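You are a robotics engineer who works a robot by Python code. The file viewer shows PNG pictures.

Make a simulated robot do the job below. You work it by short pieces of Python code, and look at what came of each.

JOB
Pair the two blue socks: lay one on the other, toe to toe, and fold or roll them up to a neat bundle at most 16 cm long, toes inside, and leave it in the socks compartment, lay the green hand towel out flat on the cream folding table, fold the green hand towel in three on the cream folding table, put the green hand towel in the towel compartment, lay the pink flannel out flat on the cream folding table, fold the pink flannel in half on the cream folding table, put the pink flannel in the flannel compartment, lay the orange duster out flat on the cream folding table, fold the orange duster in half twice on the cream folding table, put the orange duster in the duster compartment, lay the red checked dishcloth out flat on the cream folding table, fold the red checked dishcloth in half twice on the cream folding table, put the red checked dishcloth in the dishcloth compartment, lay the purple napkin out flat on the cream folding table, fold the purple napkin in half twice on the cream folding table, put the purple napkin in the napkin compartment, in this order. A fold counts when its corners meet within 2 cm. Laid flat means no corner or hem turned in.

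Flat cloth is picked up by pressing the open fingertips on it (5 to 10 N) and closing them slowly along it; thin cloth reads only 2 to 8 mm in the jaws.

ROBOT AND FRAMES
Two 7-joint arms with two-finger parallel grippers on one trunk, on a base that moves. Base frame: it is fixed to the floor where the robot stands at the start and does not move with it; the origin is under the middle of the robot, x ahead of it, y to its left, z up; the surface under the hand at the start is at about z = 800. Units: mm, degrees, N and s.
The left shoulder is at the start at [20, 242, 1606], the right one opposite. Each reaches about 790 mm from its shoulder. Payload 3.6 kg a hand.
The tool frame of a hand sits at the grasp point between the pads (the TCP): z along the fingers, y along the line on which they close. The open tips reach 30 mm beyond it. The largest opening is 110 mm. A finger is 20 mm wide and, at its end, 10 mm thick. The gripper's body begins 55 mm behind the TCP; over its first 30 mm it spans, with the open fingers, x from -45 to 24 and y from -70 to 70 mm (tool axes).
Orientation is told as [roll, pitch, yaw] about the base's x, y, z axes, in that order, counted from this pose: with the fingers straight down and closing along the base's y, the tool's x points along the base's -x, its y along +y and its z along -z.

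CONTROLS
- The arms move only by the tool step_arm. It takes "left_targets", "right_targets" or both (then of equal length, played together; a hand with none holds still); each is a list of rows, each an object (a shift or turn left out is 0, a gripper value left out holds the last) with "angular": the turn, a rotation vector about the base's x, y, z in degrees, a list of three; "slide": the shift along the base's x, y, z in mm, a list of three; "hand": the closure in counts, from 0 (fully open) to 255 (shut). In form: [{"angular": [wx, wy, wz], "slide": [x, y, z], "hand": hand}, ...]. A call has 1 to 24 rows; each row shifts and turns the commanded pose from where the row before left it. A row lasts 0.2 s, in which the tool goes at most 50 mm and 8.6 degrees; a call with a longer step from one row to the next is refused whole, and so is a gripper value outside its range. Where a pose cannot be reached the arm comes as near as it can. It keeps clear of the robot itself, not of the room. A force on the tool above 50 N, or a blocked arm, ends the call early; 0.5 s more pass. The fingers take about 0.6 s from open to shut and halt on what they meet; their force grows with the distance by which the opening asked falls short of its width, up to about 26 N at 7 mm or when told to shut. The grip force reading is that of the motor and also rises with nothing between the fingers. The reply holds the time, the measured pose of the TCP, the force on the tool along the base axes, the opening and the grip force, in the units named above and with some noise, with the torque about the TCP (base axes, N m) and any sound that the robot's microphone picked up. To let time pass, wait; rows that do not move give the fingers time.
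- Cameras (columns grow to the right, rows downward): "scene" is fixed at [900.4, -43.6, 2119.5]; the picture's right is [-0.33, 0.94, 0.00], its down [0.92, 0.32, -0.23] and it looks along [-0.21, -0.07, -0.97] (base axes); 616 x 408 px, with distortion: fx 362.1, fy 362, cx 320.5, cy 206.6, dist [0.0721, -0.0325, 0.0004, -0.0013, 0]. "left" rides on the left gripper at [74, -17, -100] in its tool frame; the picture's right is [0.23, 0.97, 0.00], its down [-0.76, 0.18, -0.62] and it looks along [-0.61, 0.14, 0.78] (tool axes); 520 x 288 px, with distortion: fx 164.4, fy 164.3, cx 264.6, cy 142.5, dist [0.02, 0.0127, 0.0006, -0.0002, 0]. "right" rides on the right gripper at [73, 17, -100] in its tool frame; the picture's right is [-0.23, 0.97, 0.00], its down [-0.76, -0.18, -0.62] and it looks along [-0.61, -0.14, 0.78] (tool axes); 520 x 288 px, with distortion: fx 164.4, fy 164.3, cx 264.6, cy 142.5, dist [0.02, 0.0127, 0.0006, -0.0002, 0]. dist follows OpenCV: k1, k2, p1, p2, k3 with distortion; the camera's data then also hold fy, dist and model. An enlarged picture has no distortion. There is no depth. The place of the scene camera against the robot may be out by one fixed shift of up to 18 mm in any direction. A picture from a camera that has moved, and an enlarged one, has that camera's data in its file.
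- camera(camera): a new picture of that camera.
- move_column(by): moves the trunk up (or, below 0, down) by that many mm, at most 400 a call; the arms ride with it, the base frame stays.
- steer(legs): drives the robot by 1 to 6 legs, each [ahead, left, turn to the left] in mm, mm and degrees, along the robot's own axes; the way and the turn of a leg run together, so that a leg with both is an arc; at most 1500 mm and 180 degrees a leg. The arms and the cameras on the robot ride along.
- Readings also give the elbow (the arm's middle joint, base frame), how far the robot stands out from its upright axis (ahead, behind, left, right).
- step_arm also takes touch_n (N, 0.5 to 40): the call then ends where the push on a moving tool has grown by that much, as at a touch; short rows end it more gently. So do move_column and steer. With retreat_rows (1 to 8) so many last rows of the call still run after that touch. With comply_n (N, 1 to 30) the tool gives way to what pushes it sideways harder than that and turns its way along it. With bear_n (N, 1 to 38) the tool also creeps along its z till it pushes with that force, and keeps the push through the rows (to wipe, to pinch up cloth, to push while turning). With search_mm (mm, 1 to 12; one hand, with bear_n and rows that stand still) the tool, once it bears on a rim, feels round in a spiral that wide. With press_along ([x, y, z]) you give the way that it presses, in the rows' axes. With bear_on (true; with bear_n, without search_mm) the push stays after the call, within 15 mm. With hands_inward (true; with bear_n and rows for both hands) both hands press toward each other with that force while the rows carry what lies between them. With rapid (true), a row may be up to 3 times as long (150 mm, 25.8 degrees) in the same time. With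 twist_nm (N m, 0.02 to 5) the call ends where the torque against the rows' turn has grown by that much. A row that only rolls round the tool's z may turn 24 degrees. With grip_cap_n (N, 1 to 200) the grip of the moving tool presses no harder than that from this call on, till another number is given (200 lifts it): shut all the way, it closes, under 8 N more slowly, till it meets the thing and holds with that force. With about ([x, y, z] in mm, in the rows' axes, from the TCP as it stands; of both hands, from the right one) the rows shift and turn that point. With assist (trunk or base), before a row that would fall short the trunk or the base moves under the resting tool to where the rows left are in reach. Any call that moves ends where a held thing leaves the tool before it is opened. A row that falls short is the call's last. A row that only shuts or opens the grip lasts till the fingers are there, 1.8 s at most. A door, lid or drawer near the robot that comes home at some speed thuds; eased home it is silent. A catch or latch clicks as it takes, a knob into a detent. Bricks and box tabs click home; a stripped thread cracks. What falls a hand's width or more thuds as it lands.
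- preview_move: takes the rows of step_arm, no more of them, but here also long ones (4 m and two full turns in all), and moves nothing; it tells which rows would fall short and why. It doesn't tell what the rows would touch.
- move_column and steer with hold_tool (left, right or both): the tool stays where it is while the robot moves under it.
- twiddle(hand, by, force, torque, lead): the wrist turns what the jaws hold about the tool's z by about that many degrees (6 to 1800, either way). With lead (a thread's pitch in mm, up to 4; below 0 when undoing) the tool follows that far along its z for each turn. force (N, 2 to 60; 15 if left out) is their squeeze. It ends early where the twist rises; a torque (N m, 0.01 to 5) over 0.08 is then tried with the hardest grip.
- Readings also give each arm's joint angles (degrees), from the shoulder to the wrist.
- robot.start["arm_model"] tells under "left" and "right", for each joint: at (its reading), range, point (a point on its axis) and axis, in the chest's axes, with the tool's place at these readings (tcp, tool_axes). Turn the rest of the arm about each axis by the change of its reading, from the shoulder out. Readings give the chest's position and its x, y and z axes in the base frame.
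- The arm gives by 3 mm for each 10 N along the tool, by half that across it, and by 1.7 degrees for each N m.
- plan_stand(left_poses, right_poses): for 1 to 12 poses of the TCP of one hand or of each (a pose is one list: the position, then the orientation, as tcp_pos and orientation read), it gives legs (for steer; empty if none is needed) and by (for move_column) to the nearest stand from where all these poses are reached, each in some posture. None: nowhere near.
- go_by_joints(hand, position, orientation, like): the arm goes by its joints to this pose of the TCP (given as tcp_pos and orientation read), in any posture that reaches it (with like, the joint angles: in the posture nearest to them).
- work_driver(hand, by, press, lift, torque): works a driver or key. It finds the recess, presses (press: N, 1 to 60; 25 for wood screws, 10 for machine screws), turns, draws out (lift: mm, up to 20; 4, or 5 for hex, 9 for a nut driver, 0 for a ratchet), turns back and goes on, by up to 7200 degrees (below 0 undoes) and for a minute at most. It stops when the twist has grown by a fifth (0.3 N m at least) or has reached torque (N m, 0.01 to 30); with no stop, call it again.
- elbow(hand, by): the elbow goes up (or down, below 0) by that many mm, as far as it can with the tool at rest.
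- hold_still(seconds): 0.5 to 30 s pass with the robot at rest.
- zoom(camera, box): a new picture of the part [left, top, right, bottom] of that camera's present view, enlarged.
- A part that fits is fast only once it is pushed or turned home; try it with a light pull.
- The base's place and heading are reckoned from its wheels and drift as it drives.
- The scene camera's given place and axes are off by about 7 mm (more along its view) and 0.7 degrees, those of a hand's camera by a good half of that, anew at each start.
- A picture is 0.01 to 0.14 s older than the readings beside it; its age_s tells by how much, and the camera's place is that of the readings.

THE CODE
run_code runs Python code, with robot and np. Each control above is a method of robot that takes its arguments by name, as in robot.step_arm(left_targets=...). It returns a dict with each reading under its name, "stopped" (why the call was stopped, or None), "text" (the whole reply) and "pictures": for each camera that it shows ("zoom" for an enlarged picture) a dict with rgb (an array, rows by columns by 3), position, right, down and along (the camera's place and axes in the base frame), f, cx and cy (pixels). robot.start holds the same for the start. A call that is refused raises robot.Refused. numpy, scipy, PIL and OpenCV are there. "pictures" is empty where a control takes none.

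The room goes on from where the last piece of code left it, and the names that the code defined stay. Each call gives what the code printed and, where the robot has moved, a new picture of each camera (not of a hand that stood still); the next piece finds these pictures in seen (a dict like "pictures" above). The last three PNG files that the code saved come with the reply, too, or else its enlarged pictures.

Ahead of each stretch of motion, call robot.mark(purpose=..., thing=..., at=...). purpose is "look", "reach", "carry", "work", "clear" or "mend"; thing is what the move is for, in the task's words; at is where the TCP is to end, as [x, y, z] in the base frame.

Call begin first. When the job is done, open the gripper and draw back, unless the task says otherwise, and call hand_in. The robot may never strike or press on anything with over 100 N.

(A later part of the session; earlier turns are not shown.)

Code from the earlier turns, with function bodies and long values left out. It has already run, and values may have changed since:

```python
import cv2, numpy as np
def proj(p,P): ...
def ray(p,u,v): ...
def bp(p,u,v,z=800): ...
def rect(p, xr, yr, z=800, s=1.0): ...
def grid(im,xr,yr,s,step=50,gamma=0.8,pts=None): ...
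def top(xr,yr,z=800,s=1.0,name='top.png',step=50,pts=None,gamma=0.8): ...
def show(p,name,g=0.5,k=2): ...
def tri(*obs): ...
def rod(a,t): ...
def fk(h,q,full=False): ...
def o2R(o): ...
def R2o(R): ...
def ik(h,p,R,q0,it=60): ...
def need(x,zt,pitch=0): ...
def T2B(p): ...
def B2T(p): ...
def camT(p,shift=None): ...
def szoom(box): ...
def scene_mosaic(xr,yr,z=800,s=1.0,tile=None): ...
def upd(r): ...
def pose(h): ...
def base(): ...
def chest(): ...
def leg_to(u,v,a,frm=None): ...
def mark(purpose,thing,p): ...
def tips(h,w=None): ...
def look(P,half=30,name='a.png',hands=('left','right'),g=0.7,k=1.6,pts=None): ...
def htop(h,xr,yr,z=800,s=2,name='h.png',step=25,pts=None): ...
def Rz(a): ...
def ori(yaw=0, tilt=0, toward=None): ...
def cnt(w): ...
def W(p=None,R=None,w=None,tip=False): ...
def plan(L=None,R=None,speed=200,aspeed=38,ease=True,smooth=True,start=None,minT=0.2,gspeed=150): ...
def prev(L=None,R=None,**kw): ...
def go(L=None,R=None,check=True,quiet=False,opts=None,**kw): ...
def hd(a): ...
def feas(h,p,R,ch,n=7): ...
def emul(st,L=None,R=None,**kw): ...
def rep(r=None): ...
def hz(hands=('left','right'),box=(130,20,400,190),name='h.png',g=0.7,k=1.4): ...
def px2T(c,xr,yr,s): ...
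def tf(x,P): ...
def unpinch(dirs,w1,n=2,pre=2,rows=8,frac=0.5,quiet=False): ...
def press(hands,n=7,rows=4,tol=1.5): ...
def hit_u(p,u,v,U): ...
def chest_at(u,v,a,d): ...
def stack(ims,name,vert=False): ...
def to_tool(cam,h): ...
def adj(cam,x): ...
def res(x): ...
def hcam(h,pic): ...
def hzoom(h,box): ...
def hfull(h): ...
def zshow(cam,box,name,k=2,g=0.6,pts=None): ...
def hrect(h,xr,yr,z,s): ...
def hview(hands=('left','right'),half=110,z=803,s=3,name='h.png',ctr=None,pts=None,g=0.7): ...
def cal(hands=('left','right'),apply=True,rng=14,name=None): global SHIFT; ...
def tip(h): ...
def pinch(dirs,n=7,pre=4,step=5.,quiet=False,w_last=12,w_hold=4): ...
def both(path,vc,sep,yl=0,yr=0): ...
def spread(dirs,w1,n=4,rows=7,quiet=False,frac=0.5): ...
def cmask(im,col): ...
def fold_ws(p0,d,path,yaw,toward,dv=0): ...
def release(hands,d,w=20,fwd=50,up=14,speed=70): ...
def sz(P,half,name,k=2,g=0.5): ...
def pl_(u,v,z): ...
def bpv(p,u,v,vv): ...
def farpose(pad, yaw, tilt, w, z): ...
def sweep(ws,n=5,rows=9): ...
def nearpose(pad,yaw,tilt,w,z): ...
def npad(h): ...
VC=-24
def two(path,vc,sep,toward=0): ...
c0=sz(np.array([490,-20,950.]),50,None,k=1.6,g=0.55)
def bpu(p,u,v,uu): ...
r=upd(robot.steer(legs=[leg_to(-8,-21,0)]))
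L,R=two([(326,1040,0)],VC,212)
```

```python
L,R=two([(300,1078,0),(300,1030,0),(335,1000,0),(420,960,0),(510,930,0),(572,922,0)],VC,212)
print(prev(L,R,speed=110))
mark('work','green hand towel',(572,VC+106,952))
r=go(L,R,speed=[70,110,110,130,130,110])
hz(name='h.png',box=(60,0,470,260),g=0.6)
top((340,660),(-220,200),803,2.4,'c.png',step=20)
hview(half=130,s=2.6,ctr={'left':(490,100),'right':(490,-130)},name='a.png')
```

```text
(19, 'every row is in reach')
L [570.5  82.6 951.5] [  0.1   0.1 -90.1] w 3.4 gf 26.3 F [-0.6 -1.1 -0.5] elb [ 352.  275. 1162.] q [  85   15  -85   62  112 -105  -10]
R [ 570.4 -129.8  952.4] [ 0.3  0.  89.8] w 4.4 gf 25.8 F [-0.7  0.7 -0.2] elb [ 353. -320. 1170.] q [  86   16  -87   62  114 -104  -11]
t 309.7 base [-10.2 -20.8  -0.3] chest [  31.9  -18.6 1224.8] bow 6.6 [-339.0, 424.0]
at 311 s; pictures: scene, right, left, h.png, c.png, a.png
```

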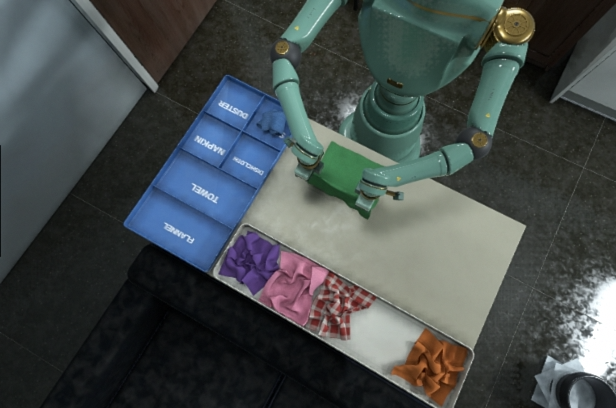

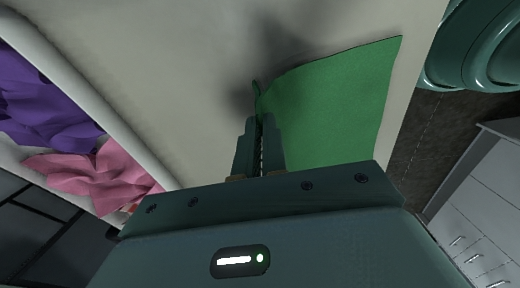

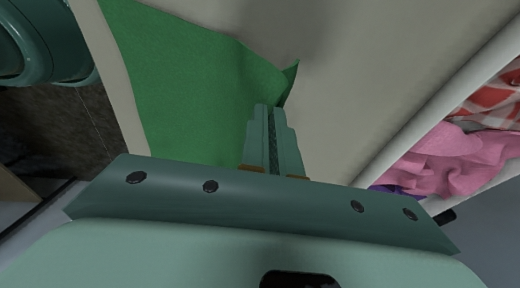

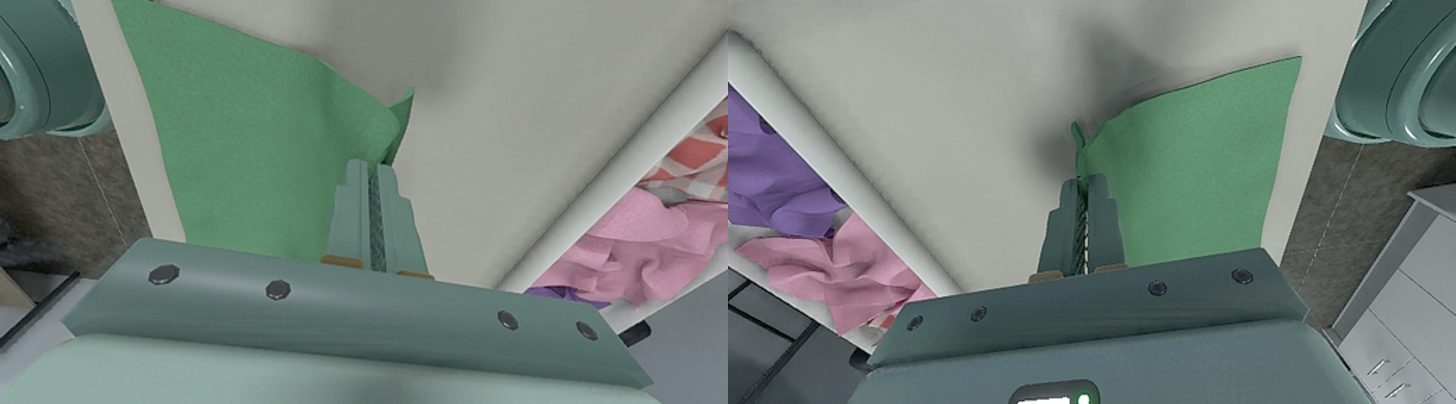

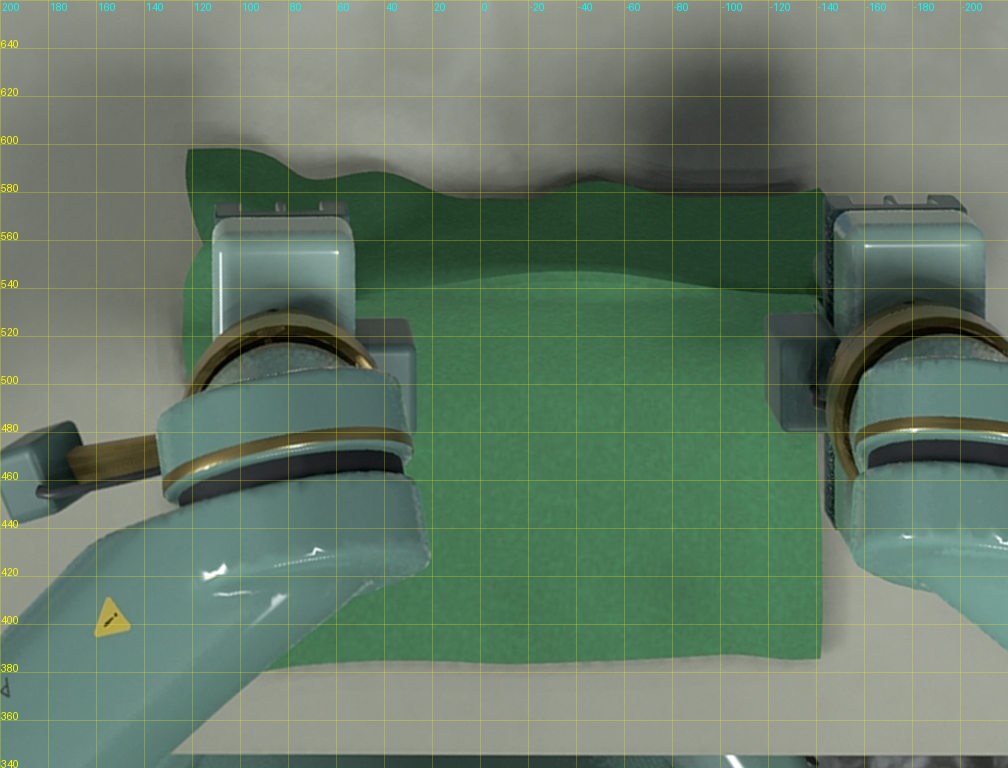

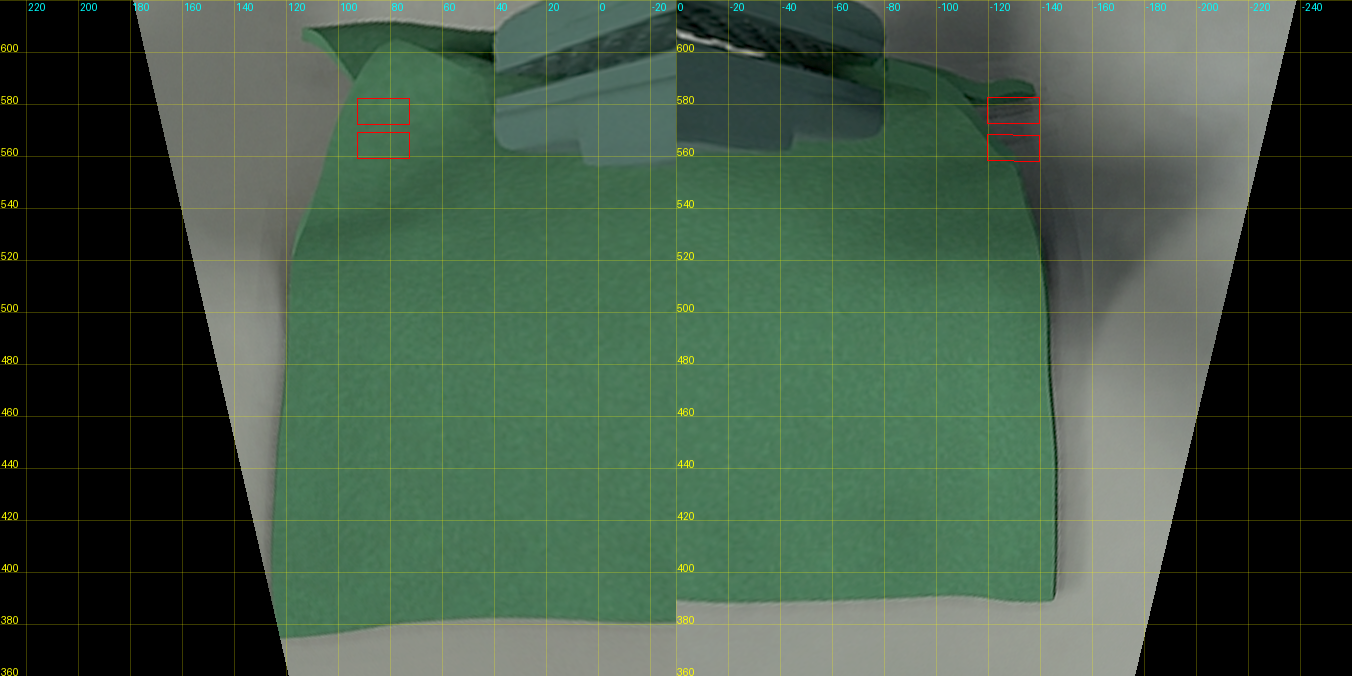

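```python
path=[(520,922,3),(470,905,12),(425,870,24),(399,832,33),(391,818,35)]
L,R=two(path,VC,212)
L=[W(p+np.array([-5*i/4,0,0]),Rm) for i,(p,Rm,w) in enumerate(L)];R=[W(p+np.array([2*i/4,0,0]),Rm) for i,(p,Rm,w) in enumerate(R)]
print(prev(L,R,speed=110))
mark('work','green hand towel',L[-1][0])
r=go(L,R,speed=[110,110,100,80,50])
hz(name='h.png',box=(100,0,450,220),g=0.6)
top((340,600),(-220,200),803,2.4,'c.png',step=20)
hview(half=110,s=3,ctr={'left':(450,100),'right':(450,-130)},name='a.png',z=807)
```

```text
(13, 'every row is in reach')
L [370.   83.9 843.8] [ 34.9   0.  -90.1] w 3.3 gf 26.0 F [ 0.  -1.5  0.9] elb [ 281.  366. 1070.] q [  65   32 -106  124   47 -105   46]
R [ 375.1 -129.8  842.7] [-35.   -0.1  90.1] w 4.4 gf 26.2 F [0.3 1.2 0.1] elb [ 282. -411. 1074.] q [  65   33 -106  123   46 -102   45]
t 314.4 base [-10.2 -20.8  -0.3] chest [  31.2  -19.4 1224.5] bow 6.6 [-339.0, 424.0]
at 315 s; pictures: scene, right, left, h.png, c.png, a.png
```

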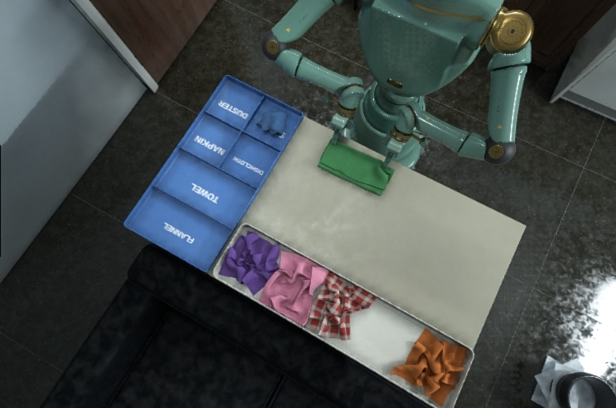

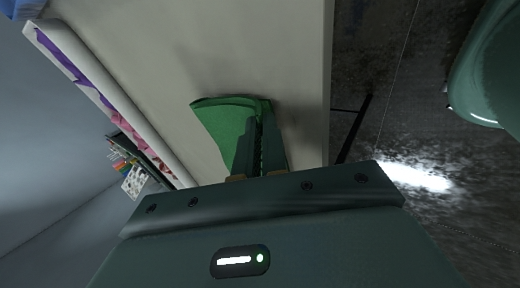

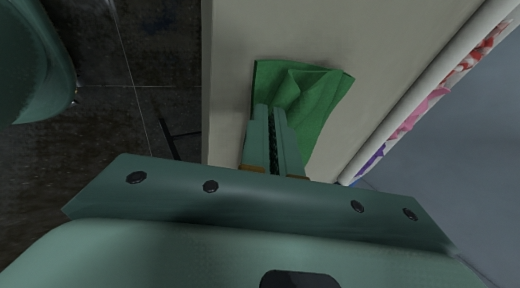

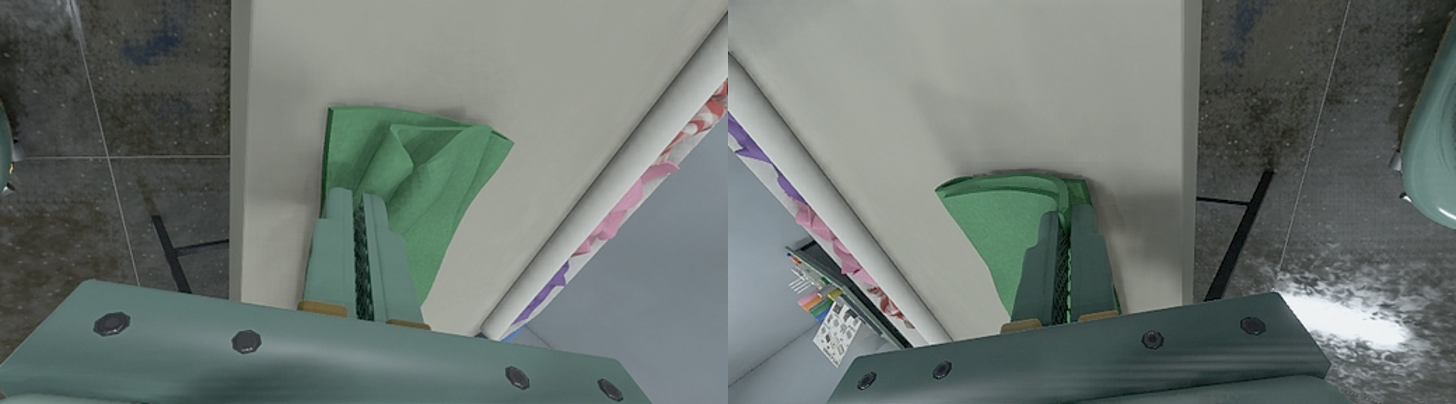

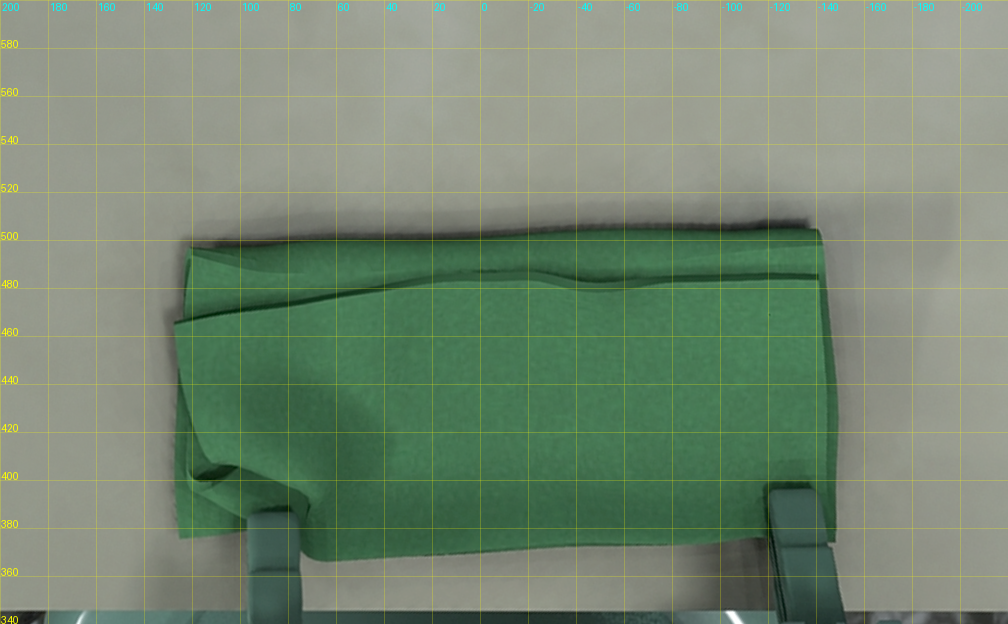

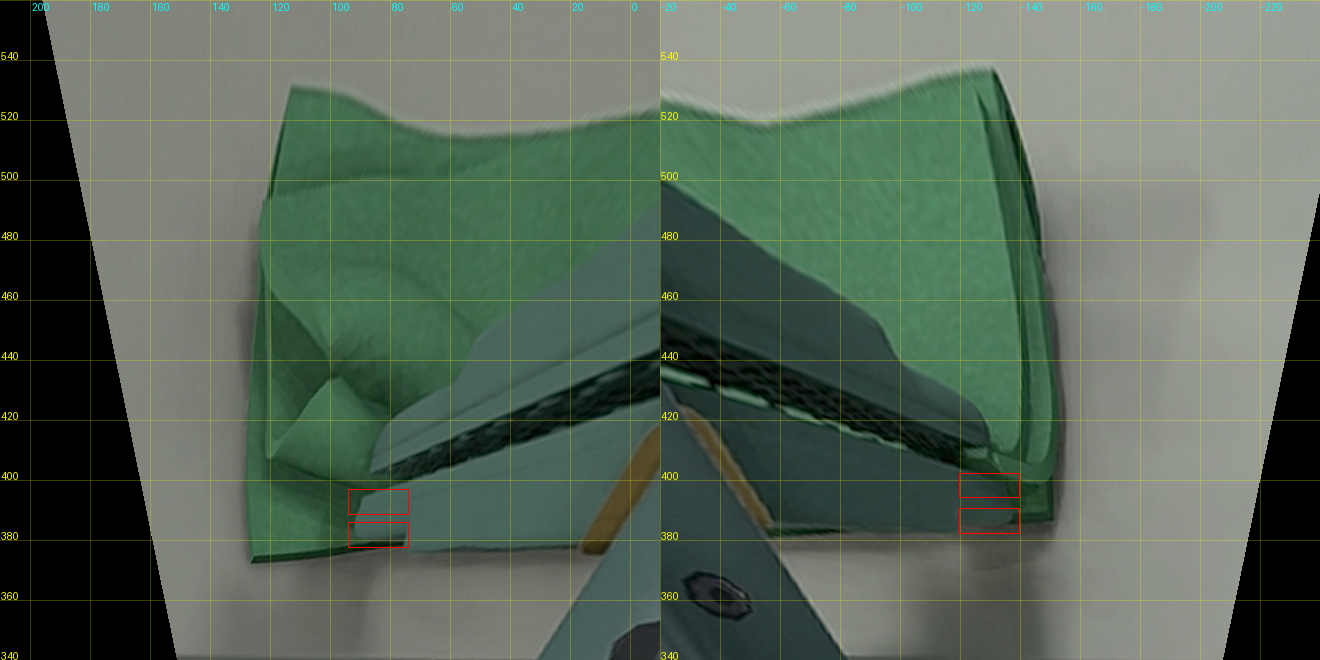

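```python
a=zshow('left',(240,50,360,130),'a.png',k=2,g=0.55)
b=zshow('right',(180,80,290,140),'b.png',k=2,g=0.5)
c=sz(np.array([420,100,815.]),15,'c.png',k=1.8,g=0.55)
```

```text
at 315 s; pictures: a.png, b.png, c.png
```

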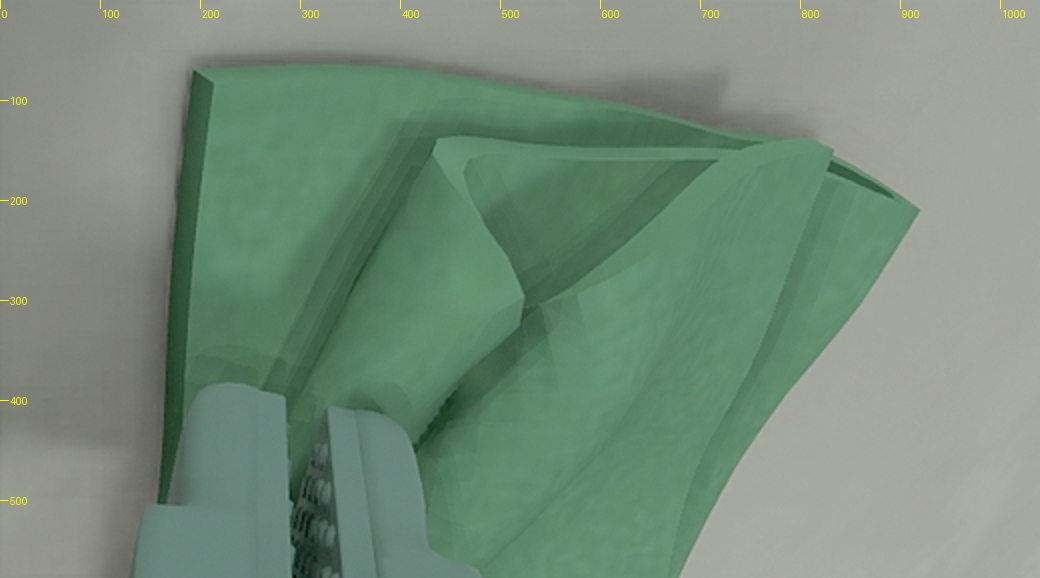

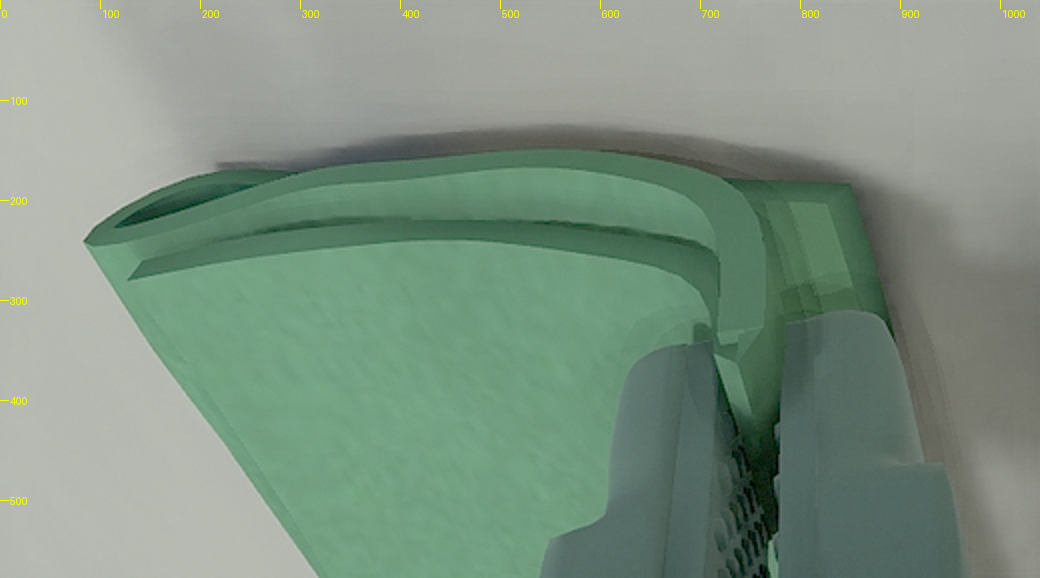

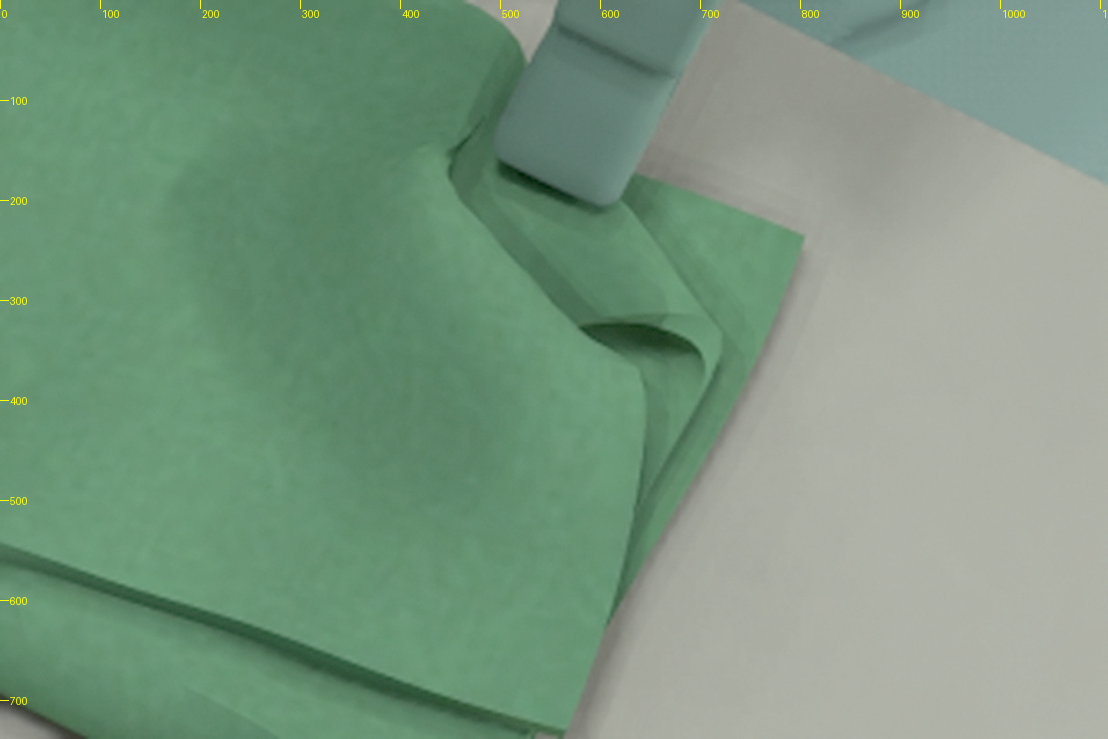

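```python
p,Rm=pose('left');y=Rm[:,1]*np.sign(Rm[2,1])
mark('mend','green hand towel',p+y*13)
r=go([W(p+y*13,None,30)],None,gspeed=40)
a=zshow('left',(220,45,360,135),'a.png',k=2,g=0.55)
c=sz(np.array([420,100,815.]),15,'c.png',k=1.8,g=0.55)
```

```text
L [379.5  83.7 851. ] [ 34.7  -0.1 -90.1] w 27.6 gf 0.0 F [ 0.3  0.  -0.6] elb [ 288.  362. 1075.] q [  66   32 -105  123   49 -104   45]
R [ 375.1 -130.   842.8] [-35.   -0.1  90.1] w 4.4 gf 26.4 F [-0.5 -0.4  0. ] elb [ 284. -406. 1073.] q [  65   33 -106  123   46 -103   45]
t 316.0 base [-10.2 -20.8  -0.3] chest [  31.1  -19.4 1224.5] bow 6.6 [-339.0, 424.0]
at 316 s; pictures: scene, left, a.png, c.png
```

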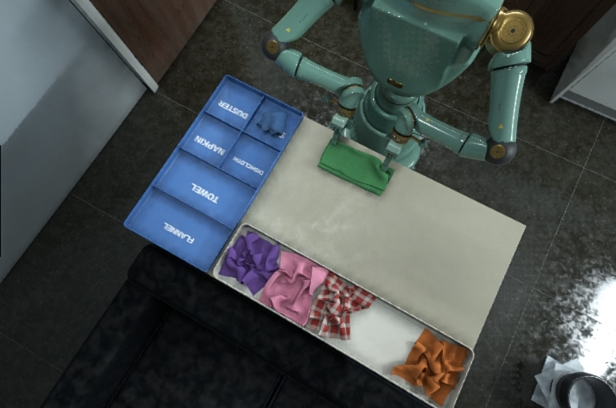

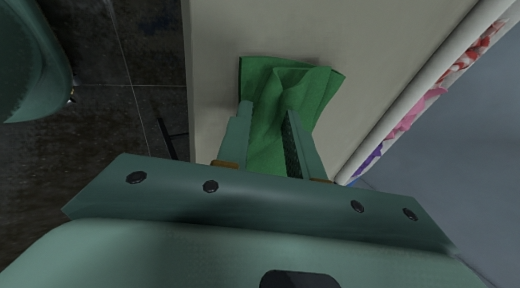

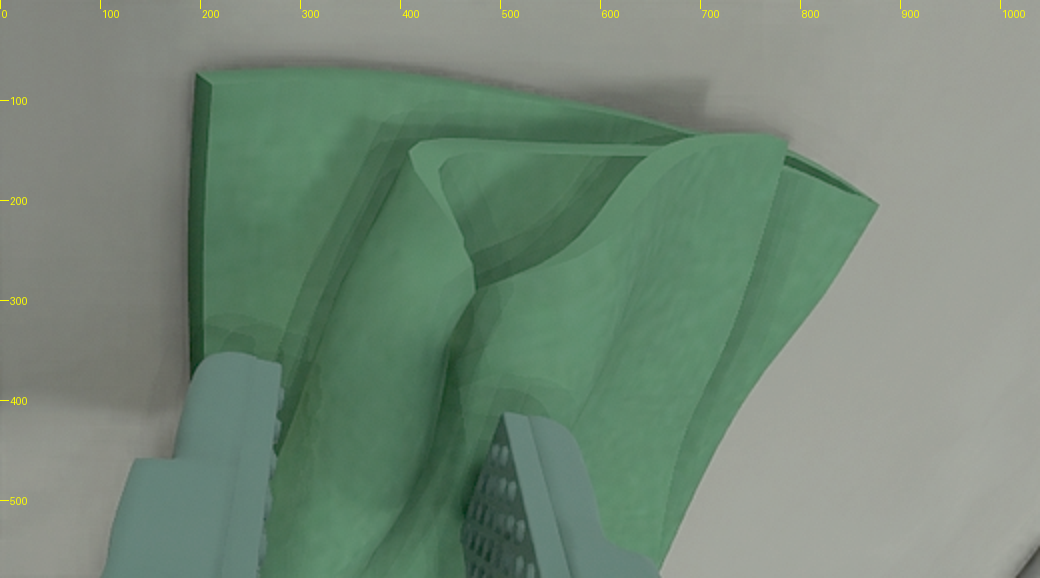

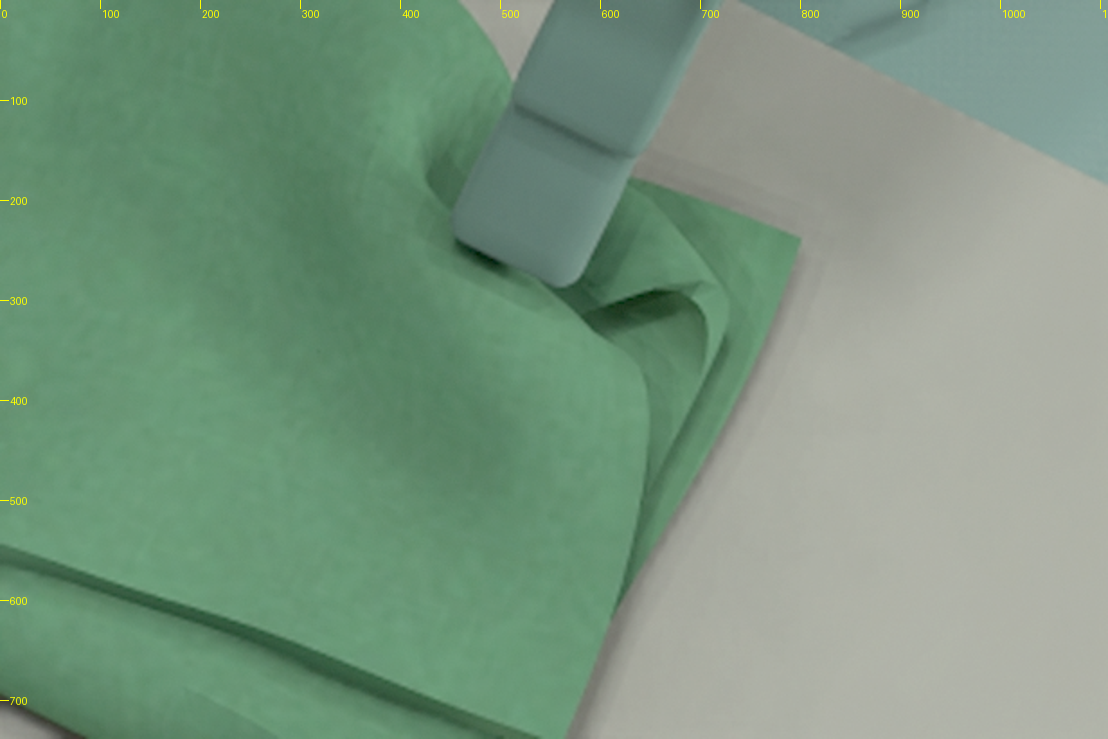

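```python
for nm,pa,pc in [('A',(197,72),(800,237)),('B',(788,142),(565,735)),('crease',(412,150),(722,325)),('kink',(475,285),(588,322)),('wall',(445,205),(700,287)),('Bedge',(590,228),(640,375))]:
    X,e=tri((a,*pa),(c,*pc));print(nm,X.round(1),e.round(1))
print(tips('left').round())
```

```text
A [376.7 125.1 804. ] [0.4 0.4]
B [470.7 127.3 818.6] [0.1 0.1]
crease [400.1 121.1 815.7] [1.1 1.1]
kink [411.9 104.3 820.5] [2.7 2.7]
wall [399.8 116.5 823.8] [2.3 2.3]
Bedge [419.2 115.3 829.7] [3.2 3.2]
[[[385.  74. 818.]
  [385.  94. 818.]
  [377.  94. 813.]
  [377.  74. 813.]]

 [[408.  74. 834.]
  [408.  94. 834.]
  [416.  94. 840.]
  [416.  74. 840.]]]
at 316 s; pictures: none, as the robot has not moved
```

```python
def lowpose(pt,R,w):
    # pose with the lower finger's pad tip at pt
    y=R[:,1]*np.sign(R[2,1]);return W(np.array(pt,float)+y*w/2,R,w,tip=True)
p,Rm=pose('left');RS=ori(0,45,-90)
L=[W(p+[-22,0,14],Rm,30),W([372,150,868],ori(-55,32,-40),30,tip=True),W([425,158,852],ori(-10,43,-85),28,tip=True),lowpose((436,140,821),RS,28)]
print(prev(L,None,speed=120))
mark('mend','green hand towel',L[-1][0])
r=go(L,None,speed=120)
a=zshow('left',(190,40,370,150),'a.png',k=2,g=0.55)
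c=sz(np.array([430,110,815.]),16,'c.png',k=1.8,g=0.55)
```

```text
(18, 'every row is in reach')
L [437.1 149.1 852.7] [-44.9   0.4   0.1] w 28.3 gf 0.1 F [-0.1  0.3 -0.1] elb [ 236.  450. 1108.] q [ 64  52 -89  93 128 -50  30]
R [ 375.2 -129.9  842.8] [-35.   -0.1  90.1] w 4.4 gf 26.2 F [ 0.  -0.9  0.6] elb [ 284. -406. 1073.] q [  65   33 -106  123   46 -102   45]
t 320.2 base [-10.2 -20.8  -0.3] chest [  31.2  -19.4 1224.6] bow 6.6 [-339.0, 424.0]
at 320 s; pictures: scene, left, a.png, c.png
```

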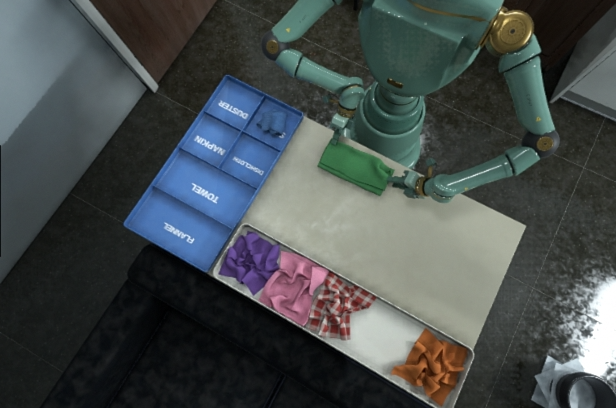

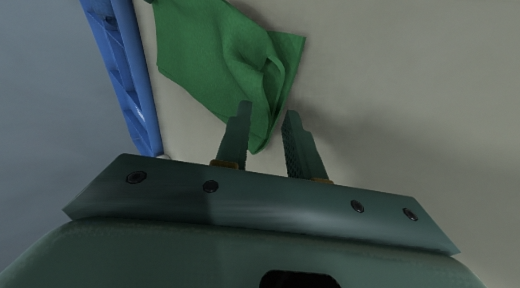

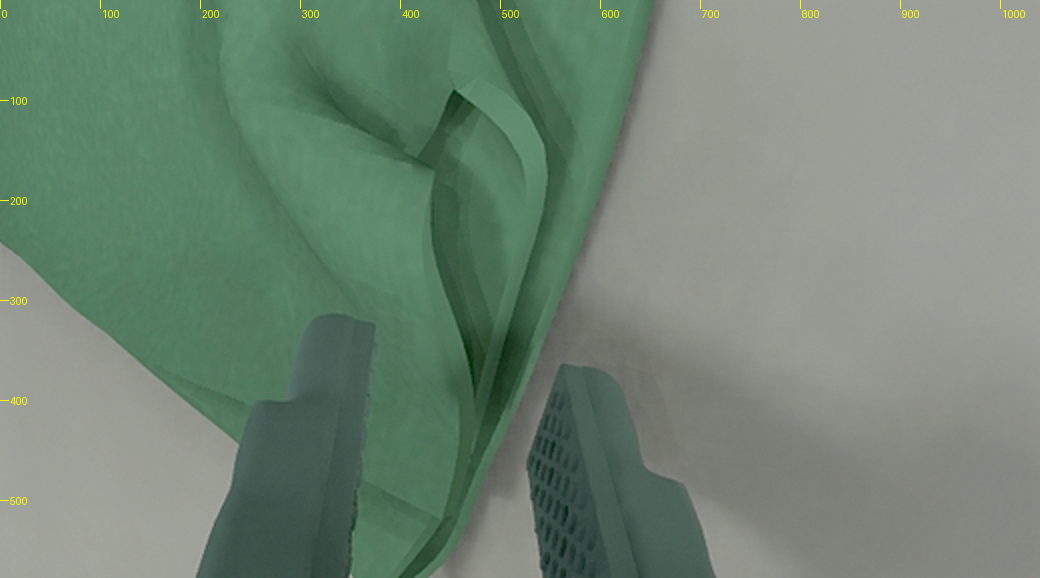

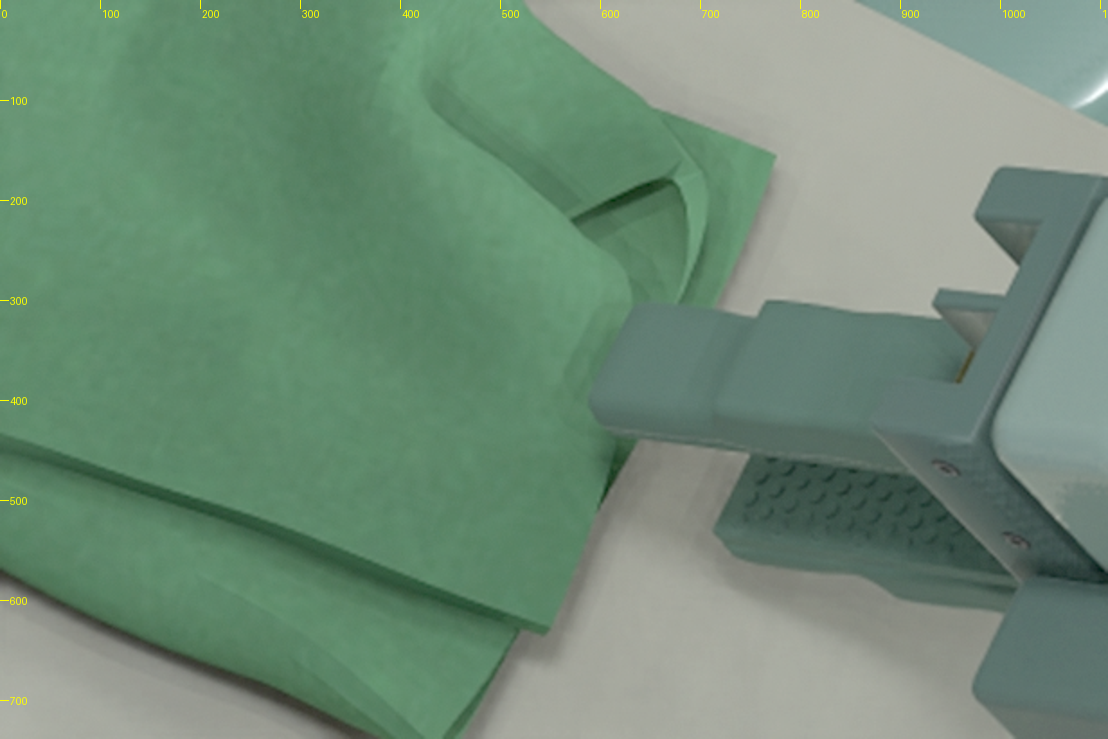

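```python
for nm,pa,pc in [('B',(442,520),(548,630)),('crease',(542,160),(705,215)),('walltop',(457,90),(675,178)),('kink',(425,162),(570,218)),('bulge',(432,190),(622,272))]:
    X,e=tri((a,*pa),(c,*pc));print(nm,X.round(1),e.round(1))
def curve3(c1,pts1,c2,pts2):
    out=[]
    P2=np.array(pts2,float);t=np.linspace(0,len(P2)-1,200);Q=np.stack([np.interp(t,range(len(P2)),P2[:,k]) for k in(0,1)],-1)
    for q in pts1:
        best=min((tri((c1,*q),(c2,*w)) for w in Q),key=lambda x:x[1].sum());out.append(np.r_[best[0],best[1][0]])
    return np.array(out).round(1)
print(curve3(a,[(430,220),(440,280),(465,350),(470,410),(455,470)],c,[(570,218),(615,255),(630,295),(628,380),(612,450),(598,510),(548,630)]))
print(curve3(a,[(535,220),(510,320),(485,410),(460,490)],c,[(705,215),(695,265),(680,303),(620,450),(590,510),(510,640)]))
```

```text
B [471.5 125.1 819.6] [2.7 2.7]
crease [399.2 120.1 820.1] [1.6 1.6]
walltop [395.9 110.7 828.4] [2.1 2.1]
kink [408.9  99.6 821.2] [0.5 0.5]
bulge [412.5 109.2 825.9] [3.4 3.4]
[[414.  109.  827.9   0. ]
 [421.6 115.1 829.1   0.1]
 [432.2 120.5 824.9   0.1]
 [443.2 123.5 822.5   0. ]
 [454.3 125.7 824.8   0. ]]
[[409.6 121.8 817.7   0. ]
 [426.5 123.2 818.1   0.1]
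 [443.5 124.4 819.3   0. ]
 [462.7 123.7 818.2   0.1]]
at 320 s; pictures: none, as the robot has not moved
```

```python
for nm,px,z in [('sil',(700,190),820),('sil',(680,140),818),('sil',(650,100),816),('sil',(560,45),815),('sil',(525,0),815),('top',(675,178),828),('val',(570,218),821),('val',(500,165),820),('val',(430,95),820),('bulge',(600,260),828),('bulge',(500,190),830),('bulge',(400,100),828)]:
    print(nm,bp(c,*px,z).round(1))
top((350,530),(20,160),822,5,'c.png',step=10,gamma=0.6)
hview(('left',),half=70,s=5,ctr={'left':(420,90)},z=822,g=0.55)
```

```text
sil [394.4 116.5 820. ]
sil [387.4 109.9 818. ]
sil [382.8 102.6 816. ]
sil [380.8  85.4 815. ]
sil [376.5  76.9 815. ]
top [397.7 111.9 828. ]
val [409.2  99.9 821. ]
val [406.1  85.9 820. ]
val [400.7  70.5 820. ]
bulge [416.  107.3 828. ]
bulge [413.7  87.8 830. ]
bulge [406.9  66.7 828. ]
at 320 s; pictures: c.png, h.png
```

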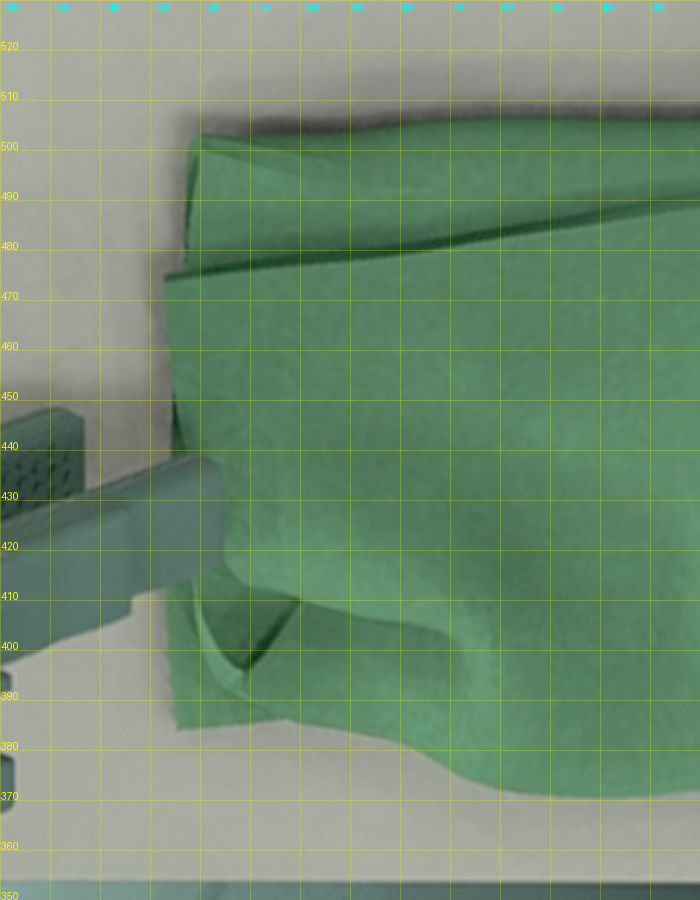

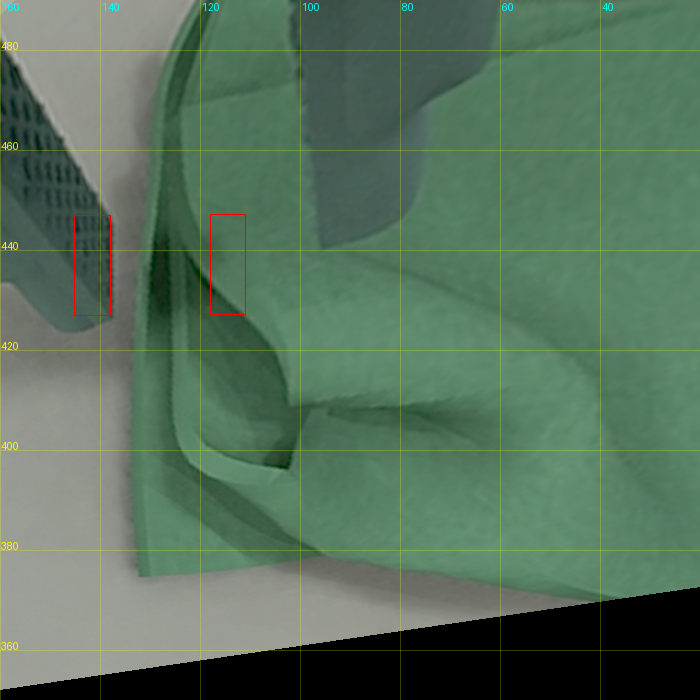

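```python
RG=ori(-98,35,-8);zt=RG[:,2]
g=lowpose((389,99,813),RG,20)
L=[W([428,150,858],ori(-15,40,-80),26,tip=True),W([385,115,866],ori(-75,32,-25),22,tip=True),W(g[0]-zt*32,RG,20),g]
print(prev(L,None,speed=120))
mark('mend','green hand towel',L[-1][0])
r=go(L,None,speed=[120,120,100,45])
a=zshow('left',(220,55,350,140),'a.png',k=2,g=0.55)
c=sz(np.array([420,100,815.]),15,'c.png',k=1.8,g=0.55)
```

```text
(19, 'every row is in reach')
L [379.1 100.  842.6] [ 35.   -0.1 -98.3] w 21.0 gf 0.0 F [-0.2 -0.1  0.3] elb [ 278.  392. 1090.] q [  68   38 -110  125   41  -92   34]
R [ 375.2 -130.   842.8] [-35.   -0.1  90.1] w 4.4 gf 25.7 F [-0.  -0.5  0.6] elb [ 285. -410. 1072.] q [  65   33 -106  123   46 -103   45]
t 324.7 base [-10.2 -20.9  -0.3] chest [  31.3  -19.5 1224.3] bow 6.6 [-339.0, 424.0]
at 325 s; pictures: scene, left, a.png, c.png
```

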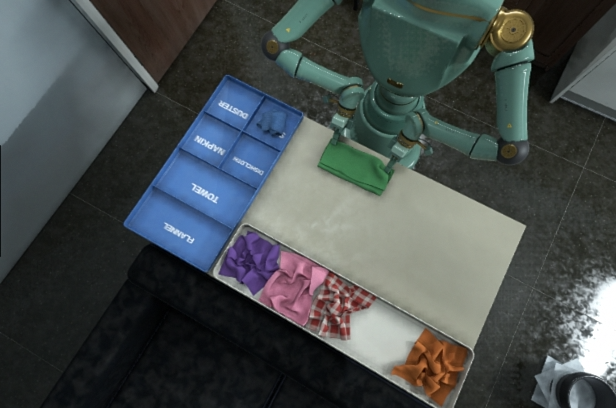

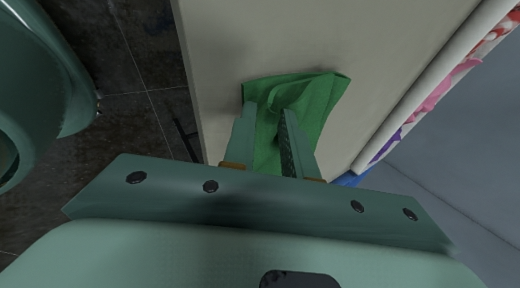

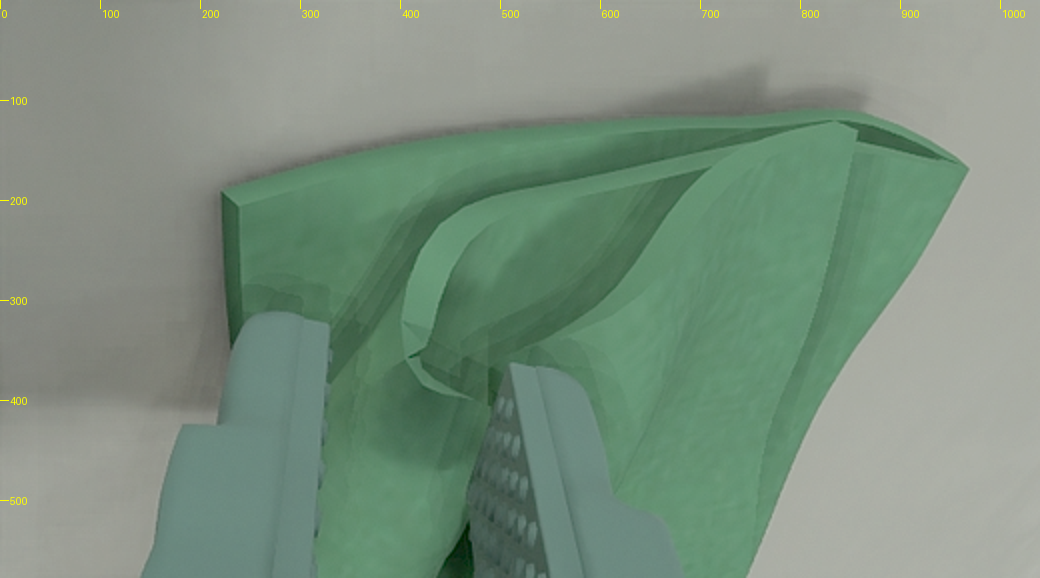

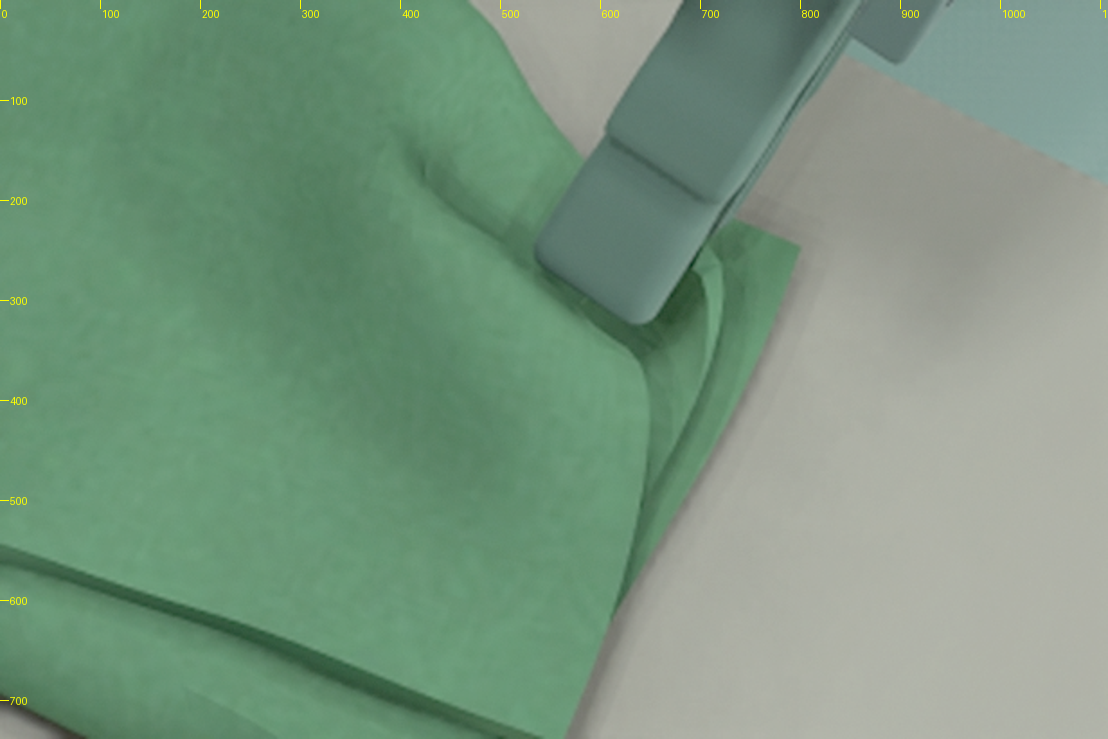

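```python
p,Rm=pose('left')
mark('mend','green hand towel',p+[2,-1,-4])
r=go([W(p+[4,-1,-1.5],None,20),W(p+[3,-1,-3.5],None,8),W(p+[2,-1,-4],None,0),W(p+[2,-1,-4.1],None,0)],None,speed=15,gspeed=30)
a=zshow('left',(220,55,350,140),'a.png',k=2,g=0.55)
c=sz(np.array([420,100,815.]),15,'c.png',k=1.8,g=0.55)
```

```text
L [382.   99.9 839.5] [ 35.2   0.  -98.6] w 4.3 gf 26.2 F [-0.  -0.6  1.5] elb [ 277.  391. 1091.] q [  68   38 -110  124   40  -91   34]
R [ 375.1 -130.   842.8] [-35.   -0.1  90.1] w 4.4 gf 25.7 F [-0.2 -0.   0.6] elb [ 285. -410. 1072.] q [  65   33 -106  123   46 -103   45]
t 326.8 base [-10.1 -20.9  -0.3] chest [  31.2  -19.5 1224.3] bow 6.6 [-339.0, 424.0]
at 327 s; pictures: scene, left, a.png, c.png
```

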